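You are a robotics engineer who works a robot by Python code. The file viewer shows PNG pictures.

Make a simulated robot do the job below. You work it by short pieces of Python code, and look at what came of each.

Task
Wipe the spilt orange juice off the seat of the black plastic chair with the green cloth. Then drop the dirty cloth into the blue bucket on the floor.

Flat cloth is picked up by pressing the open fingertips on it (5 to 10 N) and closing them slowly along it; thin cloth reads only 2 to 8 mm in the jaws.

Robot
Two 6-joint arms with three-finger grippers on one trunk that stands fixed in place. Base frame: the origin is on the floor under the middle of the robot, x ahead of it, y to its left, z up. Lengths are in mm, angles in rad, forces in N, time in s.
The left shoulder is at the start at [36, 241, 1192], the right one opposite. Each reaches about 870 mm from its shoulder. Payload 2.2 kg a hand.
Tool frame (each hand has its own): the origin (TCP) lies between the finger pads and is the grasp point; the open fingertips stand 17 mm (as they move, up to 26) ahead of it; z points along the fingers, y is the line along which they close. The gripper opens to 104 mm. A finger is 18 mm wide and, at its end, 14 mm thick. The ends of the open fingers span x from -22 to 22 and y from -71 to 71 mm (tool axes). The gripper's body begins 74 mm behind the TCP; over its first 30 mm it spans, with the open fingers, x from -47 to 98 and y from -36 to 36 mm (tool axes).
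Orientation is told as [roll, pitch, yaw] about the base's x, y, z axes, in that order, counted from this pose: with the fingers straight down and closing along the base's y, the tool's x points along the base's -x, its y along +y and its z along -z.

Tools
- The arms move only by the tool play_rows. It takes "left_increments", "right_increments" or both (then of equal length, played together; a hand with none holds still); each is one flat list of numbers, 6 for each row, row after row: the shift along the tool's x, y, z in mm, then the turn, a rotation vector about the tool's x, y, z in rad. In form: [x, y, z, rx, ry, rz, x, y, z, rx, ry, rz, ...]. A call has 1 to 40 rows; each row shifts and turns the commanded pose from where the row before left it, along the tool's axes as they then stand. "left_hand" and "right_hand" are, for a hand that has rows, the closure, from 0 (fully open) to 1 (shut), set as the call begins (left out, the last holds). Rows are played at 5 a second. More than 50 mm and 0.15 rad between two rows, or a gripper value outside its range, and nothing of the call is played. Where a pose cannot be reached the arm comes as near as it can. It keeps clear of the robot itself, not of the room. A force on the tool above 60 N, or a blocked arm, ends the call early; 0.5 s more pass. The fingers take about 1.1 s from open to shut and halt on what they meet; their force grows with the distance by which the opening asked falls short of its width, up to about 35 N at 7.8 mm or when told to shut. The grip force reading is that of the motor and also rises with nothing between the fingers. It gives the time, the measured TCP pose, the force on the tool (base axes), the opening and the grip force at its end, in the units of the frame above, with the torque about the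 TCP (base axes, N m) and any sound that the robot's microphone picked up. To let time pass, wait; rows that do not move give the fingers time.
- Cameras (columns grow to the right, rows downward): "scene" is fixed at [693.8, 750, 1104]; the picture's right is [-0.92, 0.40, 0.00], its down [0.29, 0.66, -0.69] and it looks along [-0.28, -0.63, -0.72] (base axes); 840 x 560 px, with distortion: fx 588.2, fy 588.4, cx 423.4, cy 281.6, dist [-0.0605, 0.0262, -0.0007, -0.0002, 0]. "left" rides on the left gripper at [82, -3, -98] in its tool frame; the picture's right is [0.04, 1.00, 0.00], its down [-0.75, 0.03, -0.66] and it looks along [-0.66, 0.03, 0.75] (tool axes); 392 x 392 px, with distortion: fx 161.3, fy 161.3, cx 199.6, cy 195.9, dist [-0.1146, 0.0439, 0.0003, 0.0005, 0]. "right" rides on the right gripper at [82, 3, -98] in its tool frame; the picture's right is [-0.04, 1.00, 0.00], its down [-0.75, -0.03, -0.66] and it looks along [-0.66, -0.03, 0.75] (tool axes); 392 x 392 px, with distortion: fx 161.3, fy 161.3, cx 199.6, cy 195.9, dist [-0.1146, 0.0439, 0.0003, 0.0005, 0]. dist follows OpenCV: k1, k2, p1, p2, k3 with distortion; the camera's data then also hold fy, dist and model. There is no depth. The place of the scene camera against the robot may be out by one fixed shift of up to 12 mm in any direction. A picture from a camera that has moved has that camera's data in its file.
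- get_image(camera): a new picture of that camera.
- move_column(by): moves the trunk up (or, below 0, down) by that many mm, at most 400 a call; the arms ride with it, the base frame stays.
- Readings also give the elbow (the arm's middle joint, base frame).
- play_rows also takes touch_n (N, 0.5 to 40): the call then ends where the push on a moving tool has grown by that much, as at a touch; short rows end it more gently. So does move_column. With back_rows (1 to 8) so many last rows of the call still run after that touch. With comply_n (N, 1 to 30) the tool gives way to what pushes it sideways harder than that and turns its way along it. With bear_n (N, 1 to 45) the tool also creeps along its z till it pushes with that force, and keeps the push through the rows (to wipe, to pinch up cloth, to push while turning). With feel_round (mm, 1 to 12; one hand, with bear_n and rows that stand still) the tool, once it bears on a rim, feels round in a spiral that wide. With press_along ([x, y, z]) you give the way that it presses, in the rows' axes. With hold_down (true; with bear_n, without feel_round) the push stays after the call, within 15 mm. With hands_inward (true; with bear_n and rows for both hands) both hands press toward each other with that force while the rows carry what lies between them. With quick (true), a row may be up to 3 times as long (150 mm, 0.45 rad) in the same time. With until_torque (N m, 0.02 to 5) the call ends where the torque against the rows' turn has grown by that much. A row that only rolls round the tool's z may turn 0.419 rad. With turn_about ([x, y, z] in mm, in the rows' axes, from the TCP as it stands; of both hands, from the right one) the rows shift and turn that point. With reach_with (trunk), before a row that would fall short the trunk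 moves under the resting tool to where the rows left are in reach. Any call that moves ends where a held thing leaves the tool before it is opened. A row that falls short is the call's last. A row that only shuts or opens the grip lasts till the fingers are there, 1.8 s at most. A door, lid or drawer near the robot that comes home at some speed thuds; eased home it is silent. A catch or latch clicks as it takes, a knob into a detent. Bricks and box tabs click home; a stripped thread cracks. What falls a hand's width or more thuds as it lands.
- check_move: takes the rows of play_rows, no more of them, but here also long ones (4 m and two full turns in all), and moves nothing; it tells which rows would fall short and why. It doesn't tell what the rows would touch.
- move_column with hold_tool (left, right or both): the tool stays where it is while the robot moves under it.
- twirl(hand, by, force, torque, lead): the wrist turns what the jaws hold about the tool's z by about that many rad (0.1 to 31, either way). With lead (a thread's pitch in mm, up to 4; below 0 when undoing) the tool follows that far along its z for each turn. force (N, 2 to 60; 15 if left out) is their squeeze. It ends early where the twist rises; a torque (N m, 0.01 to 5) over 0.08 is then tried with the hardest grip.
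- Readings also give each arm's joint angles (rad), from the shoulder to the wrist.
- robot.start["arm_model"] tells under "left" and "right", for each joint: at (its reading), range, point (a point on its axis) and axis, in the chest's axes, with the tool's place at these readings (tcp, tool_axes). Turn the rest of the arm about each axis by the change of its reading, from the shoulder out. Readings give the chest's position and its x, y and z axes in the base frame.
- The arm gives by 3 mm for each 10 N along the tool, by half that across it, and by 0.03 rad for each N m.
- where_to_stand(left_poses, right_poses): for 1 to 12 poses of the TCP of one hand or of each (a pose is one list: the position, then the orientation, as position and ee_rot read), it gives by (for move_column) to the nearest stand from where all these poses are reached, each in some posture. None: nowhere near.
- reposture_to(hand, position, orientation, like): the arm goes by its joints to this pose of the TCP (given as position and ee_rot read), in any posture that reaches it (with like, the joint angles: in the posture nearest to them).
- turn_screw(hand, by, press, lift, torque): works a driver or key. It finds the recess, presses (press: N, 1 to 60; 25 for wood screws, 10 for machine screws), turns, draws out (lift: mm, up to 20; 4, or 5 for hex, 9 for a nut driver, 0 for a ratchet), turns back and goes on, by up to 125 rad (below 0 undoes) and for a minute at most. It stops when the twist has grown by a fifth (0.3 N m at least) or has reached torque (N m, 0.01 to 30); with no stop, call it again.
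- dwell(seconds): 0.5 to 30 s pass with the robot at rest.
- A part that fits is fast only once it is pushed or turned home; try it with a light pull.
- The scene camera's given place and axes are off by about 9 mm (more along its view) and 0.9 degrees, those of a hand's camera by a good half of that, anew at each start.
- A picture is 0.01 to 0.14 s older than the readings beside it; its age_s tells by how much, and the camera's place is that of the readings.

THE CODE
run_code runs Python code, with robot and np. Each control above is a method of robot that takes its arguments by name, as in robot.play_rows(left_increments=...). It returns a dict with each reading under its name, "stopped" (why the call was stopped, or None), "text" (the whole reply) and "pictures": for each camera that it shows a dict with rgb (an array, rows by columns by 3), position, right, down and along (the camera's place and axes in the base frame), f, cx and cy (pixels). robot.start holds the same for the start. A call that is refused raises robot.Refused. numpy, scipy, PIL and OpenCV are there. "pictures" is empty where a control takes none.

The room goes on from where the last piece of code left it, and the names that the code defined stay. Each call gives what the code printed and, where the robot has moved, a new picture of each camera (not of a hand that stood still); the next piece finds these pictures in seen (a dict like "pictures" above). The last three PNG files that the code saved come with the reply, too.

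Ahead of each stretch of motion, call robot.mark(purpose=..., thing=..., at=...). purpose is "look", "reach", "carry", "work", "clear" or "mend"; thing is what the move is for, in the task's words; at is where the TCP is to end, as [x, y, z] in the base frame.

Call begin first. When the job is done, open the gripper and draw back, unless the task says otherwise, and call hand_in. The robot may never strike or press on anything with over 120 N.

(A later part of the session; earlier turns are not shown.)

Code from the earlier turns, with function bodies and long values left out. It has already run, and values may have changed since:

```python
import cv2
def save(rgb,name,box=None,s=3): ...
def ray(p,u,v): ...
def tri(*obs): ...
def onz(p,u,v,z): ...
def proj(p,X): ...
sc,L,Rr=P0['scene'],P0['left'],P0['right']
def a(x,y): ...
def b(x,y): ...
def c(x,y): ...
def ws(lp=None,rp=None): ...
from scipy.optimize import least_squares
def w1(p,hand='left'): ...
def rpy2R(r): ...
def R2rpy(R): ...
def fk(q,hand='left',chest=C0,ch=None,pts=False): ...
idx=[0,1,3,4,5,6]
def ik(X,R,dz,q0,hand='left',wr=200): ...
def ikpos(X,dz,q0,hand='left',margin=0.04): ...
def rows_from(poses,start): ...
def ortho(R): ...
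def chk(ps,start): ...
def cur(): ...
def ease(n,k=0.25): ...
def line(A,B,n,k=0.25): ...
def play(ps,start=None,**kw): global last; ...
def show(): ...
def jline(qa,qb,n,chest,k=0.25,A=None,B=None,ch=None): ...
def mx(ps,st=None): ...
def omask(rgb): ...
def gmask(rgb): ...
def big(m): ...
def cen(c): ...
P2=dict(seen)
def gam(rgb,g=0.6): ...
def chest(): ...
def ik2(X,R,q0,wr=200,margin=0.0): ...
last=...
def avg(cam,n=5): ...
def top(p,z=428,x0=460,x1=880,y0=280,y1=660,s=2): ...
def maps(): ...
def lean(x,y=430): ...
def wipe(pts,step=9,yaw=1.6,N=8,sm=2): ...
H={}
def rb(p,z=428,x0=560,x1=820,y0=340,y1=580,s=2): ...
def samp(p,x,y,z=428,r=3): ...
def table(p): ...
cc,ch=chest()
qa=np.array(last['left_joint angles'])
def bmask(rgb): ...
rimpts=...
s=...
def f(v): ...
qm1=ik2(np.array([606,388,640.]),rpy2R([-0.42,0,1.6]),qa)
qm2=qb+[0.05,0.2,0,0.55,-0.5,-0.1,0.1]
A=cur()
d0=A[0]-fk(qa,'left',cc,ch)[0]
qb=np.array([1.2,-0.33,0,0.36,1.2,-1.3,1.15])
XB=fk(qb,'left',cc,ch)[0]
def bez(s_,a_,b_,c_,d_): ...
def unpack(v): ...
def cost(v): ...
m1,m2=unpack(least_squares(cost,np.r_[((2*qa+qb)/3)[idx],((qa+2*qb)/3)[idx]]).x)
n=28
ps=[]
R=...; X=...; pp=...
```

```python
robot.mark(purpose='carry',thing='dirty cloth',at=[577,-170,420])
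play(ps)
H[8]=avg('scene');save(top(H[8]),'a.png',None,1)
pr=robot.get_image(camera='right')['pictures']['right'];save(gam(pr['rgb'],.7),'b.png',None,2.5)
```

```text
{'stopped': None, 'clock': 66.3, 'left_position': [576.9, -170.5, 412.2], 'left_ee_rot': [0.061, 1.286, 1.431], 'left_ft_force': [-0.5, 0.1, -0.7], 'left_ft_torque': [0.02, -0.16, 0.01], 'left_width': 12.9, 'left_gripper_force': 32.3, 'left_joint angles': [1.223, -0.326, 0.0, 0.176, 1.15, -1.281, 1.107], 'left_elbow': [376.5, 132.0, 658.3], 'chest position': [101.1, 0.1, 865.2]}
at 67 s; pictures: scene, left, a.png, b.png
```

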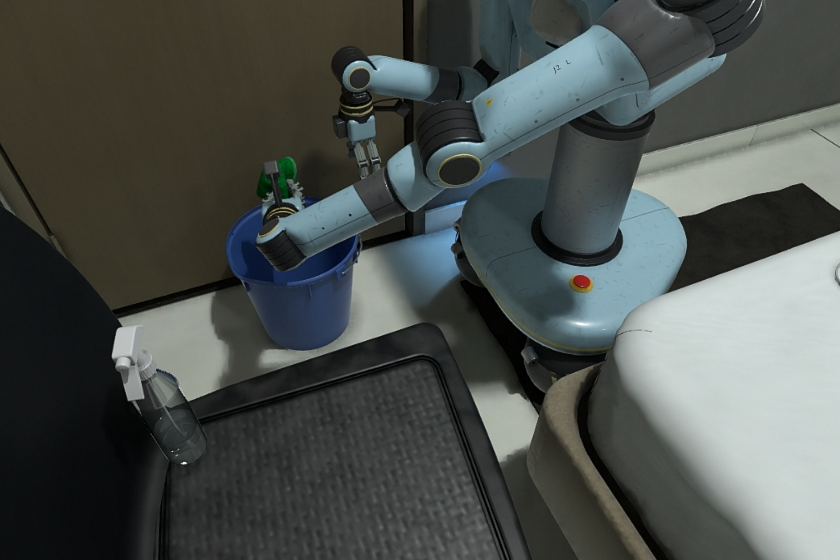

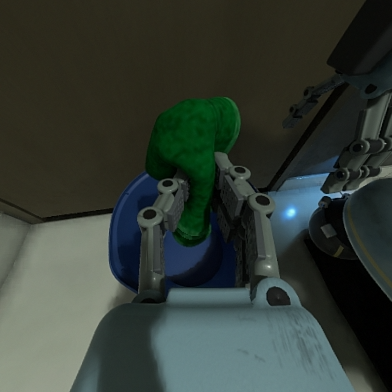

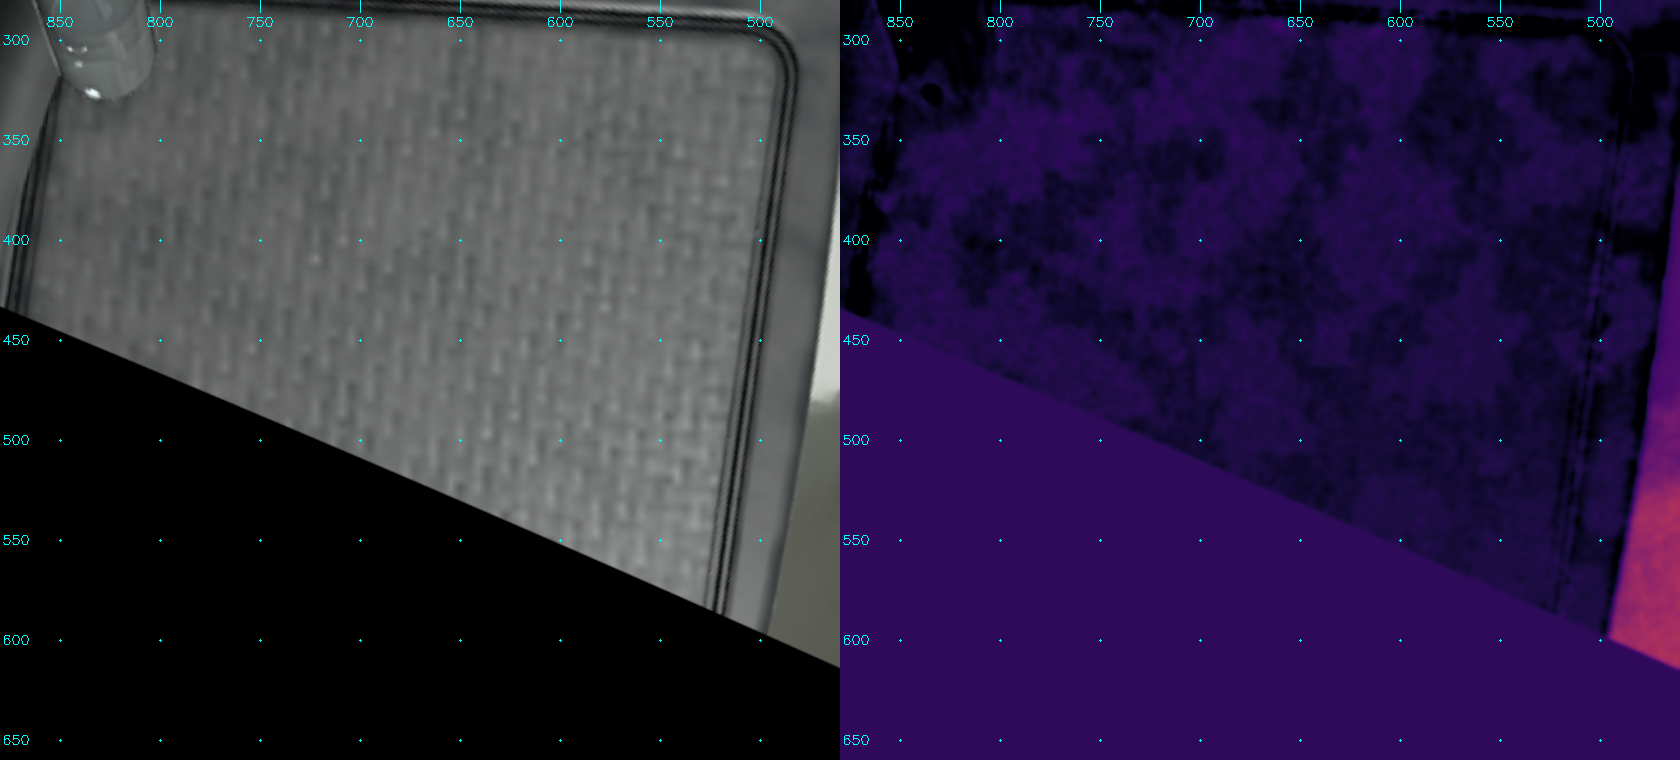

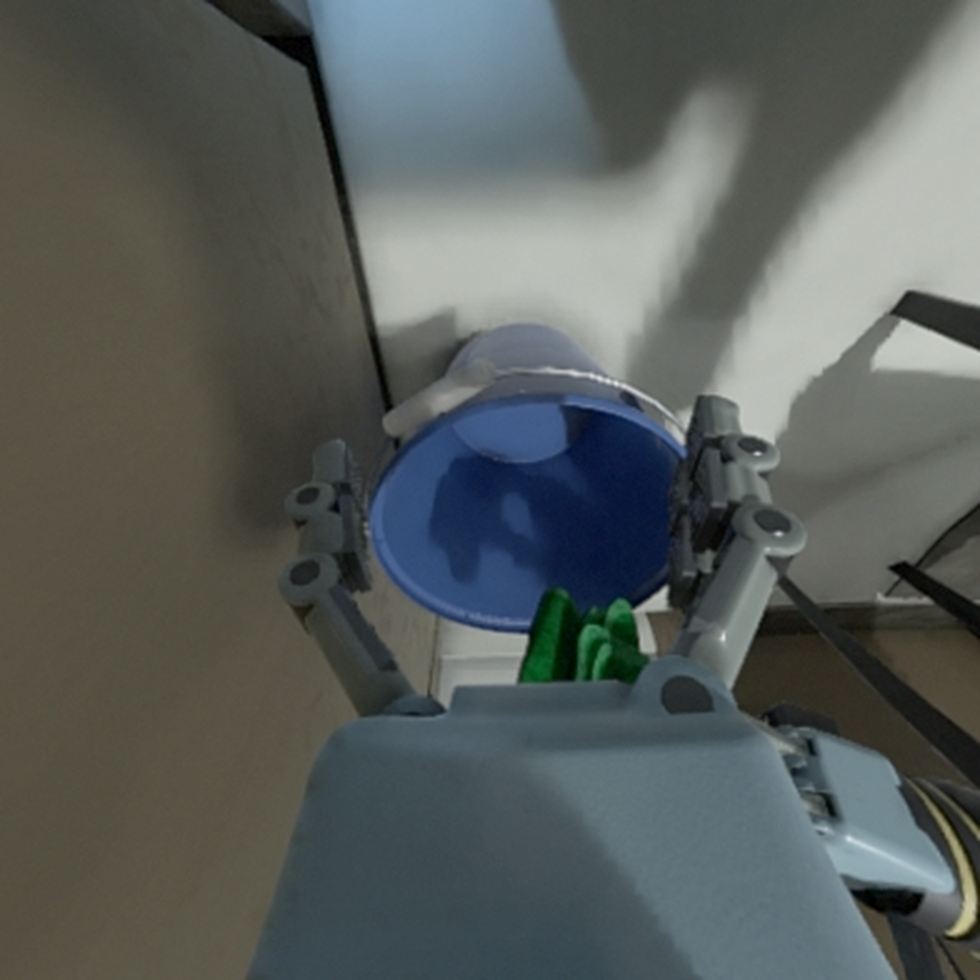

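```python
robot.mark(purpose='clear',thing='dirty cloth',at=[577,-170,412])
last=robot.play_rows(left_increments=[0.]*36,left_hand=0.0);show();print(last['text'][-400:])
pr=robot.get_image(camera='right')['pictures']['right'];save(gam(pr['rgb'],.7),'b.png',None,2.5)
```

```text
{'stopped': None, 'clock': 68.9, 'left_position': [576.9, -170.1, 412.1], 'left_ee_rot': [0.063, 1.286, 1.434], 'left_ft_force': [-0.4, 1.6, 0.1], 'left_ft_torque': [0.01, 0.01, 0.02], 'left_width': 103.9, 'left_gripper_force': 0.0, 'left_joint angles': [1.225, -0.326, 0.0, 0.173, 1.15, -1.283, 1.105], 'left_elbow': [380.9, 127.5, 658.1], 'chest position': [101.2, 0.1, 865.1]}
h: 103.9
right_gripper_force: 0.0
right_joint angles: [0.239, 0.002, 0.0, 2.1, 0.005, -1.951, 0.002]
right_elbow: [97.2, -243.1, 511.8]
left joints allow a turn about the tool's z of: [4.189, -1.92]
trunk travel left (down, up): [-57.0, 685.0]
chest position: [101.2, 0.1, 865.1]
chest axes: [[0.9203, 0.0, -0.3912], [0.0, 1.0, 0.0001], [0.3912, -0.0001, 0.9203]]
stops so far: 1, the hardest at 73 N
at 69 s; pictures: scene, left, b.png
```

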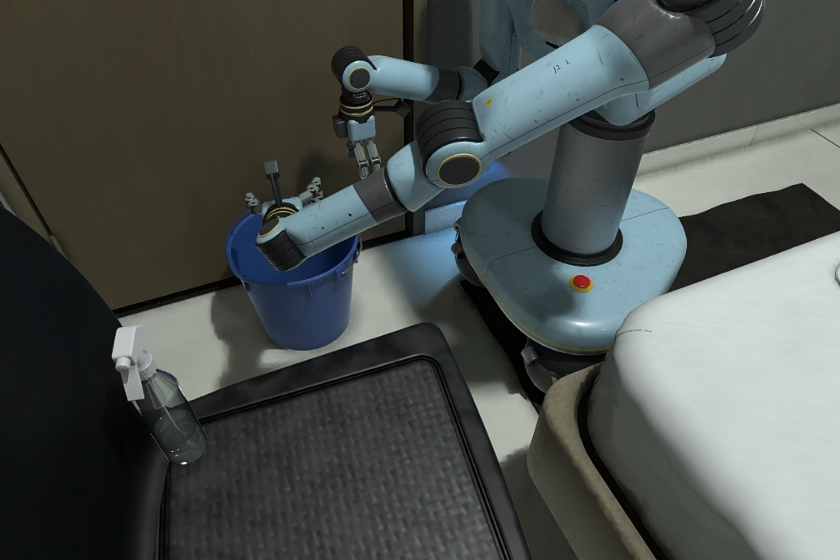

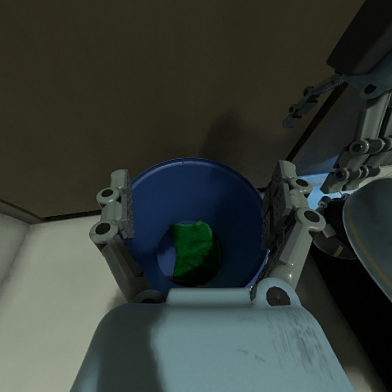

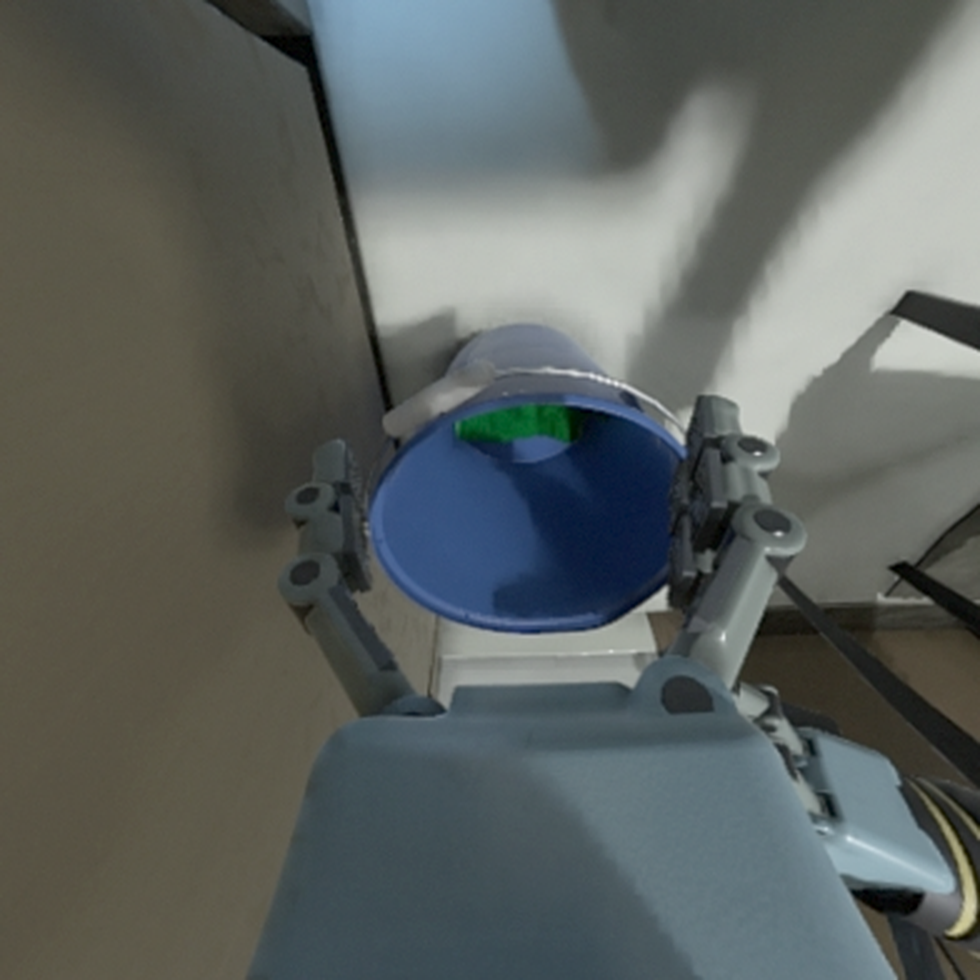

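```python
back=line(cur(),ps[18],9,0.3)
t=chk(back,cur());print(t,mx(back))
if not t.startswith('every'):
    back=[ps[i] for i in (25,24,23,22,21,20,19,18)];t=chk(back,cur());print(t,mx(back))
if t.startswith('every'):
    robot.mark(purpose='clear',thing='blue bucket',at=[float(v) for v in ps[18][0]])
    play(back)
fin=avg('scene')
for nm,box in (('seat corner',(380,315,480,400)),('bottle',(105,320,215,470)),('bucket',(240,290,365,355))):
    f_=lambda p:cv2.cvtColor(np.asarray(p['rgb']).astype(np.uint8),cv2.COLOR_RGB2GRAY)[box[1]:box[3],box[0]:box[2]].astype(np.float32)
    print(nm,np.round(cv2.phaseCorrelate(f_(sc),f_(fin),cv2.createHanningWindow(f_(fin).shape[::-1],cv2.CV_32F))[0],2))
```

```text
every row is in reach (np.float64(34.22931364097235), np.float64(0.03936773771931211))
{'stopped': None, 'clock': 71.1, 'left_position': [626.2, 14.0, 524.5], 'left_ee_rot': [-0.756, 1.246, 0.579], 'left_ft_force': [0.2, 0.2, 0.0], 'left_ft_torque': [0.0, 0.01, 0.01], 'left_width': 103.9, 'left_gripper_force': 0.0, 'left_joint angles': [1.052, -0.044, 0.0, 0.927, 1.299, -1.749, 1.307], 'left_elbow': [351.2, 228.1, 605.0], 'chest position': [101.1, 0.2, 865.3]}
seat corner [0.07 0.01]
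bottle [0.01 0.06]
bucket [ 0.38 -0.02]
at 71 s; pictures: scene, left
```

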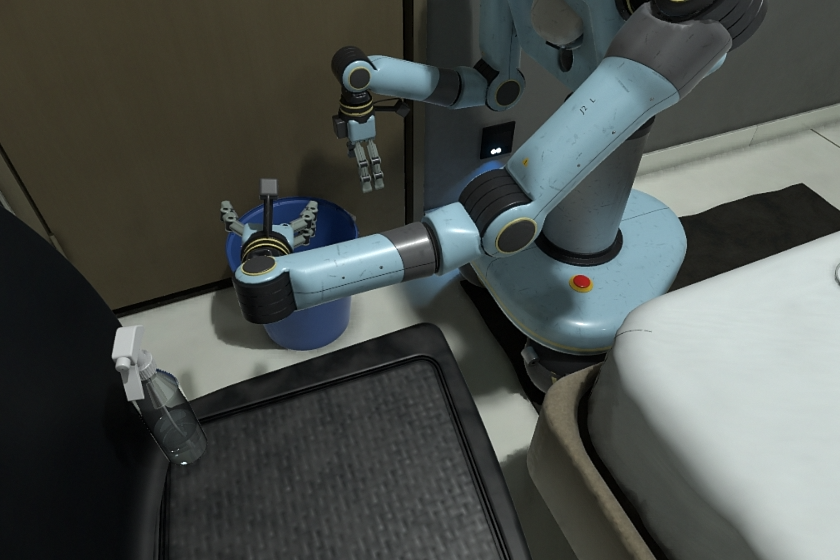

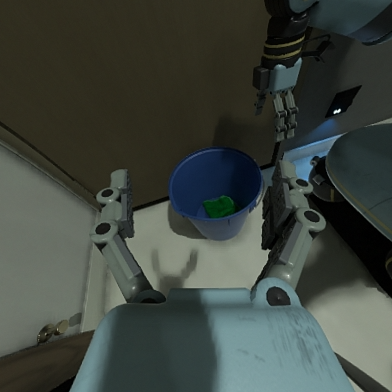

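Request:
hand_in()

```text
Handed in.
```

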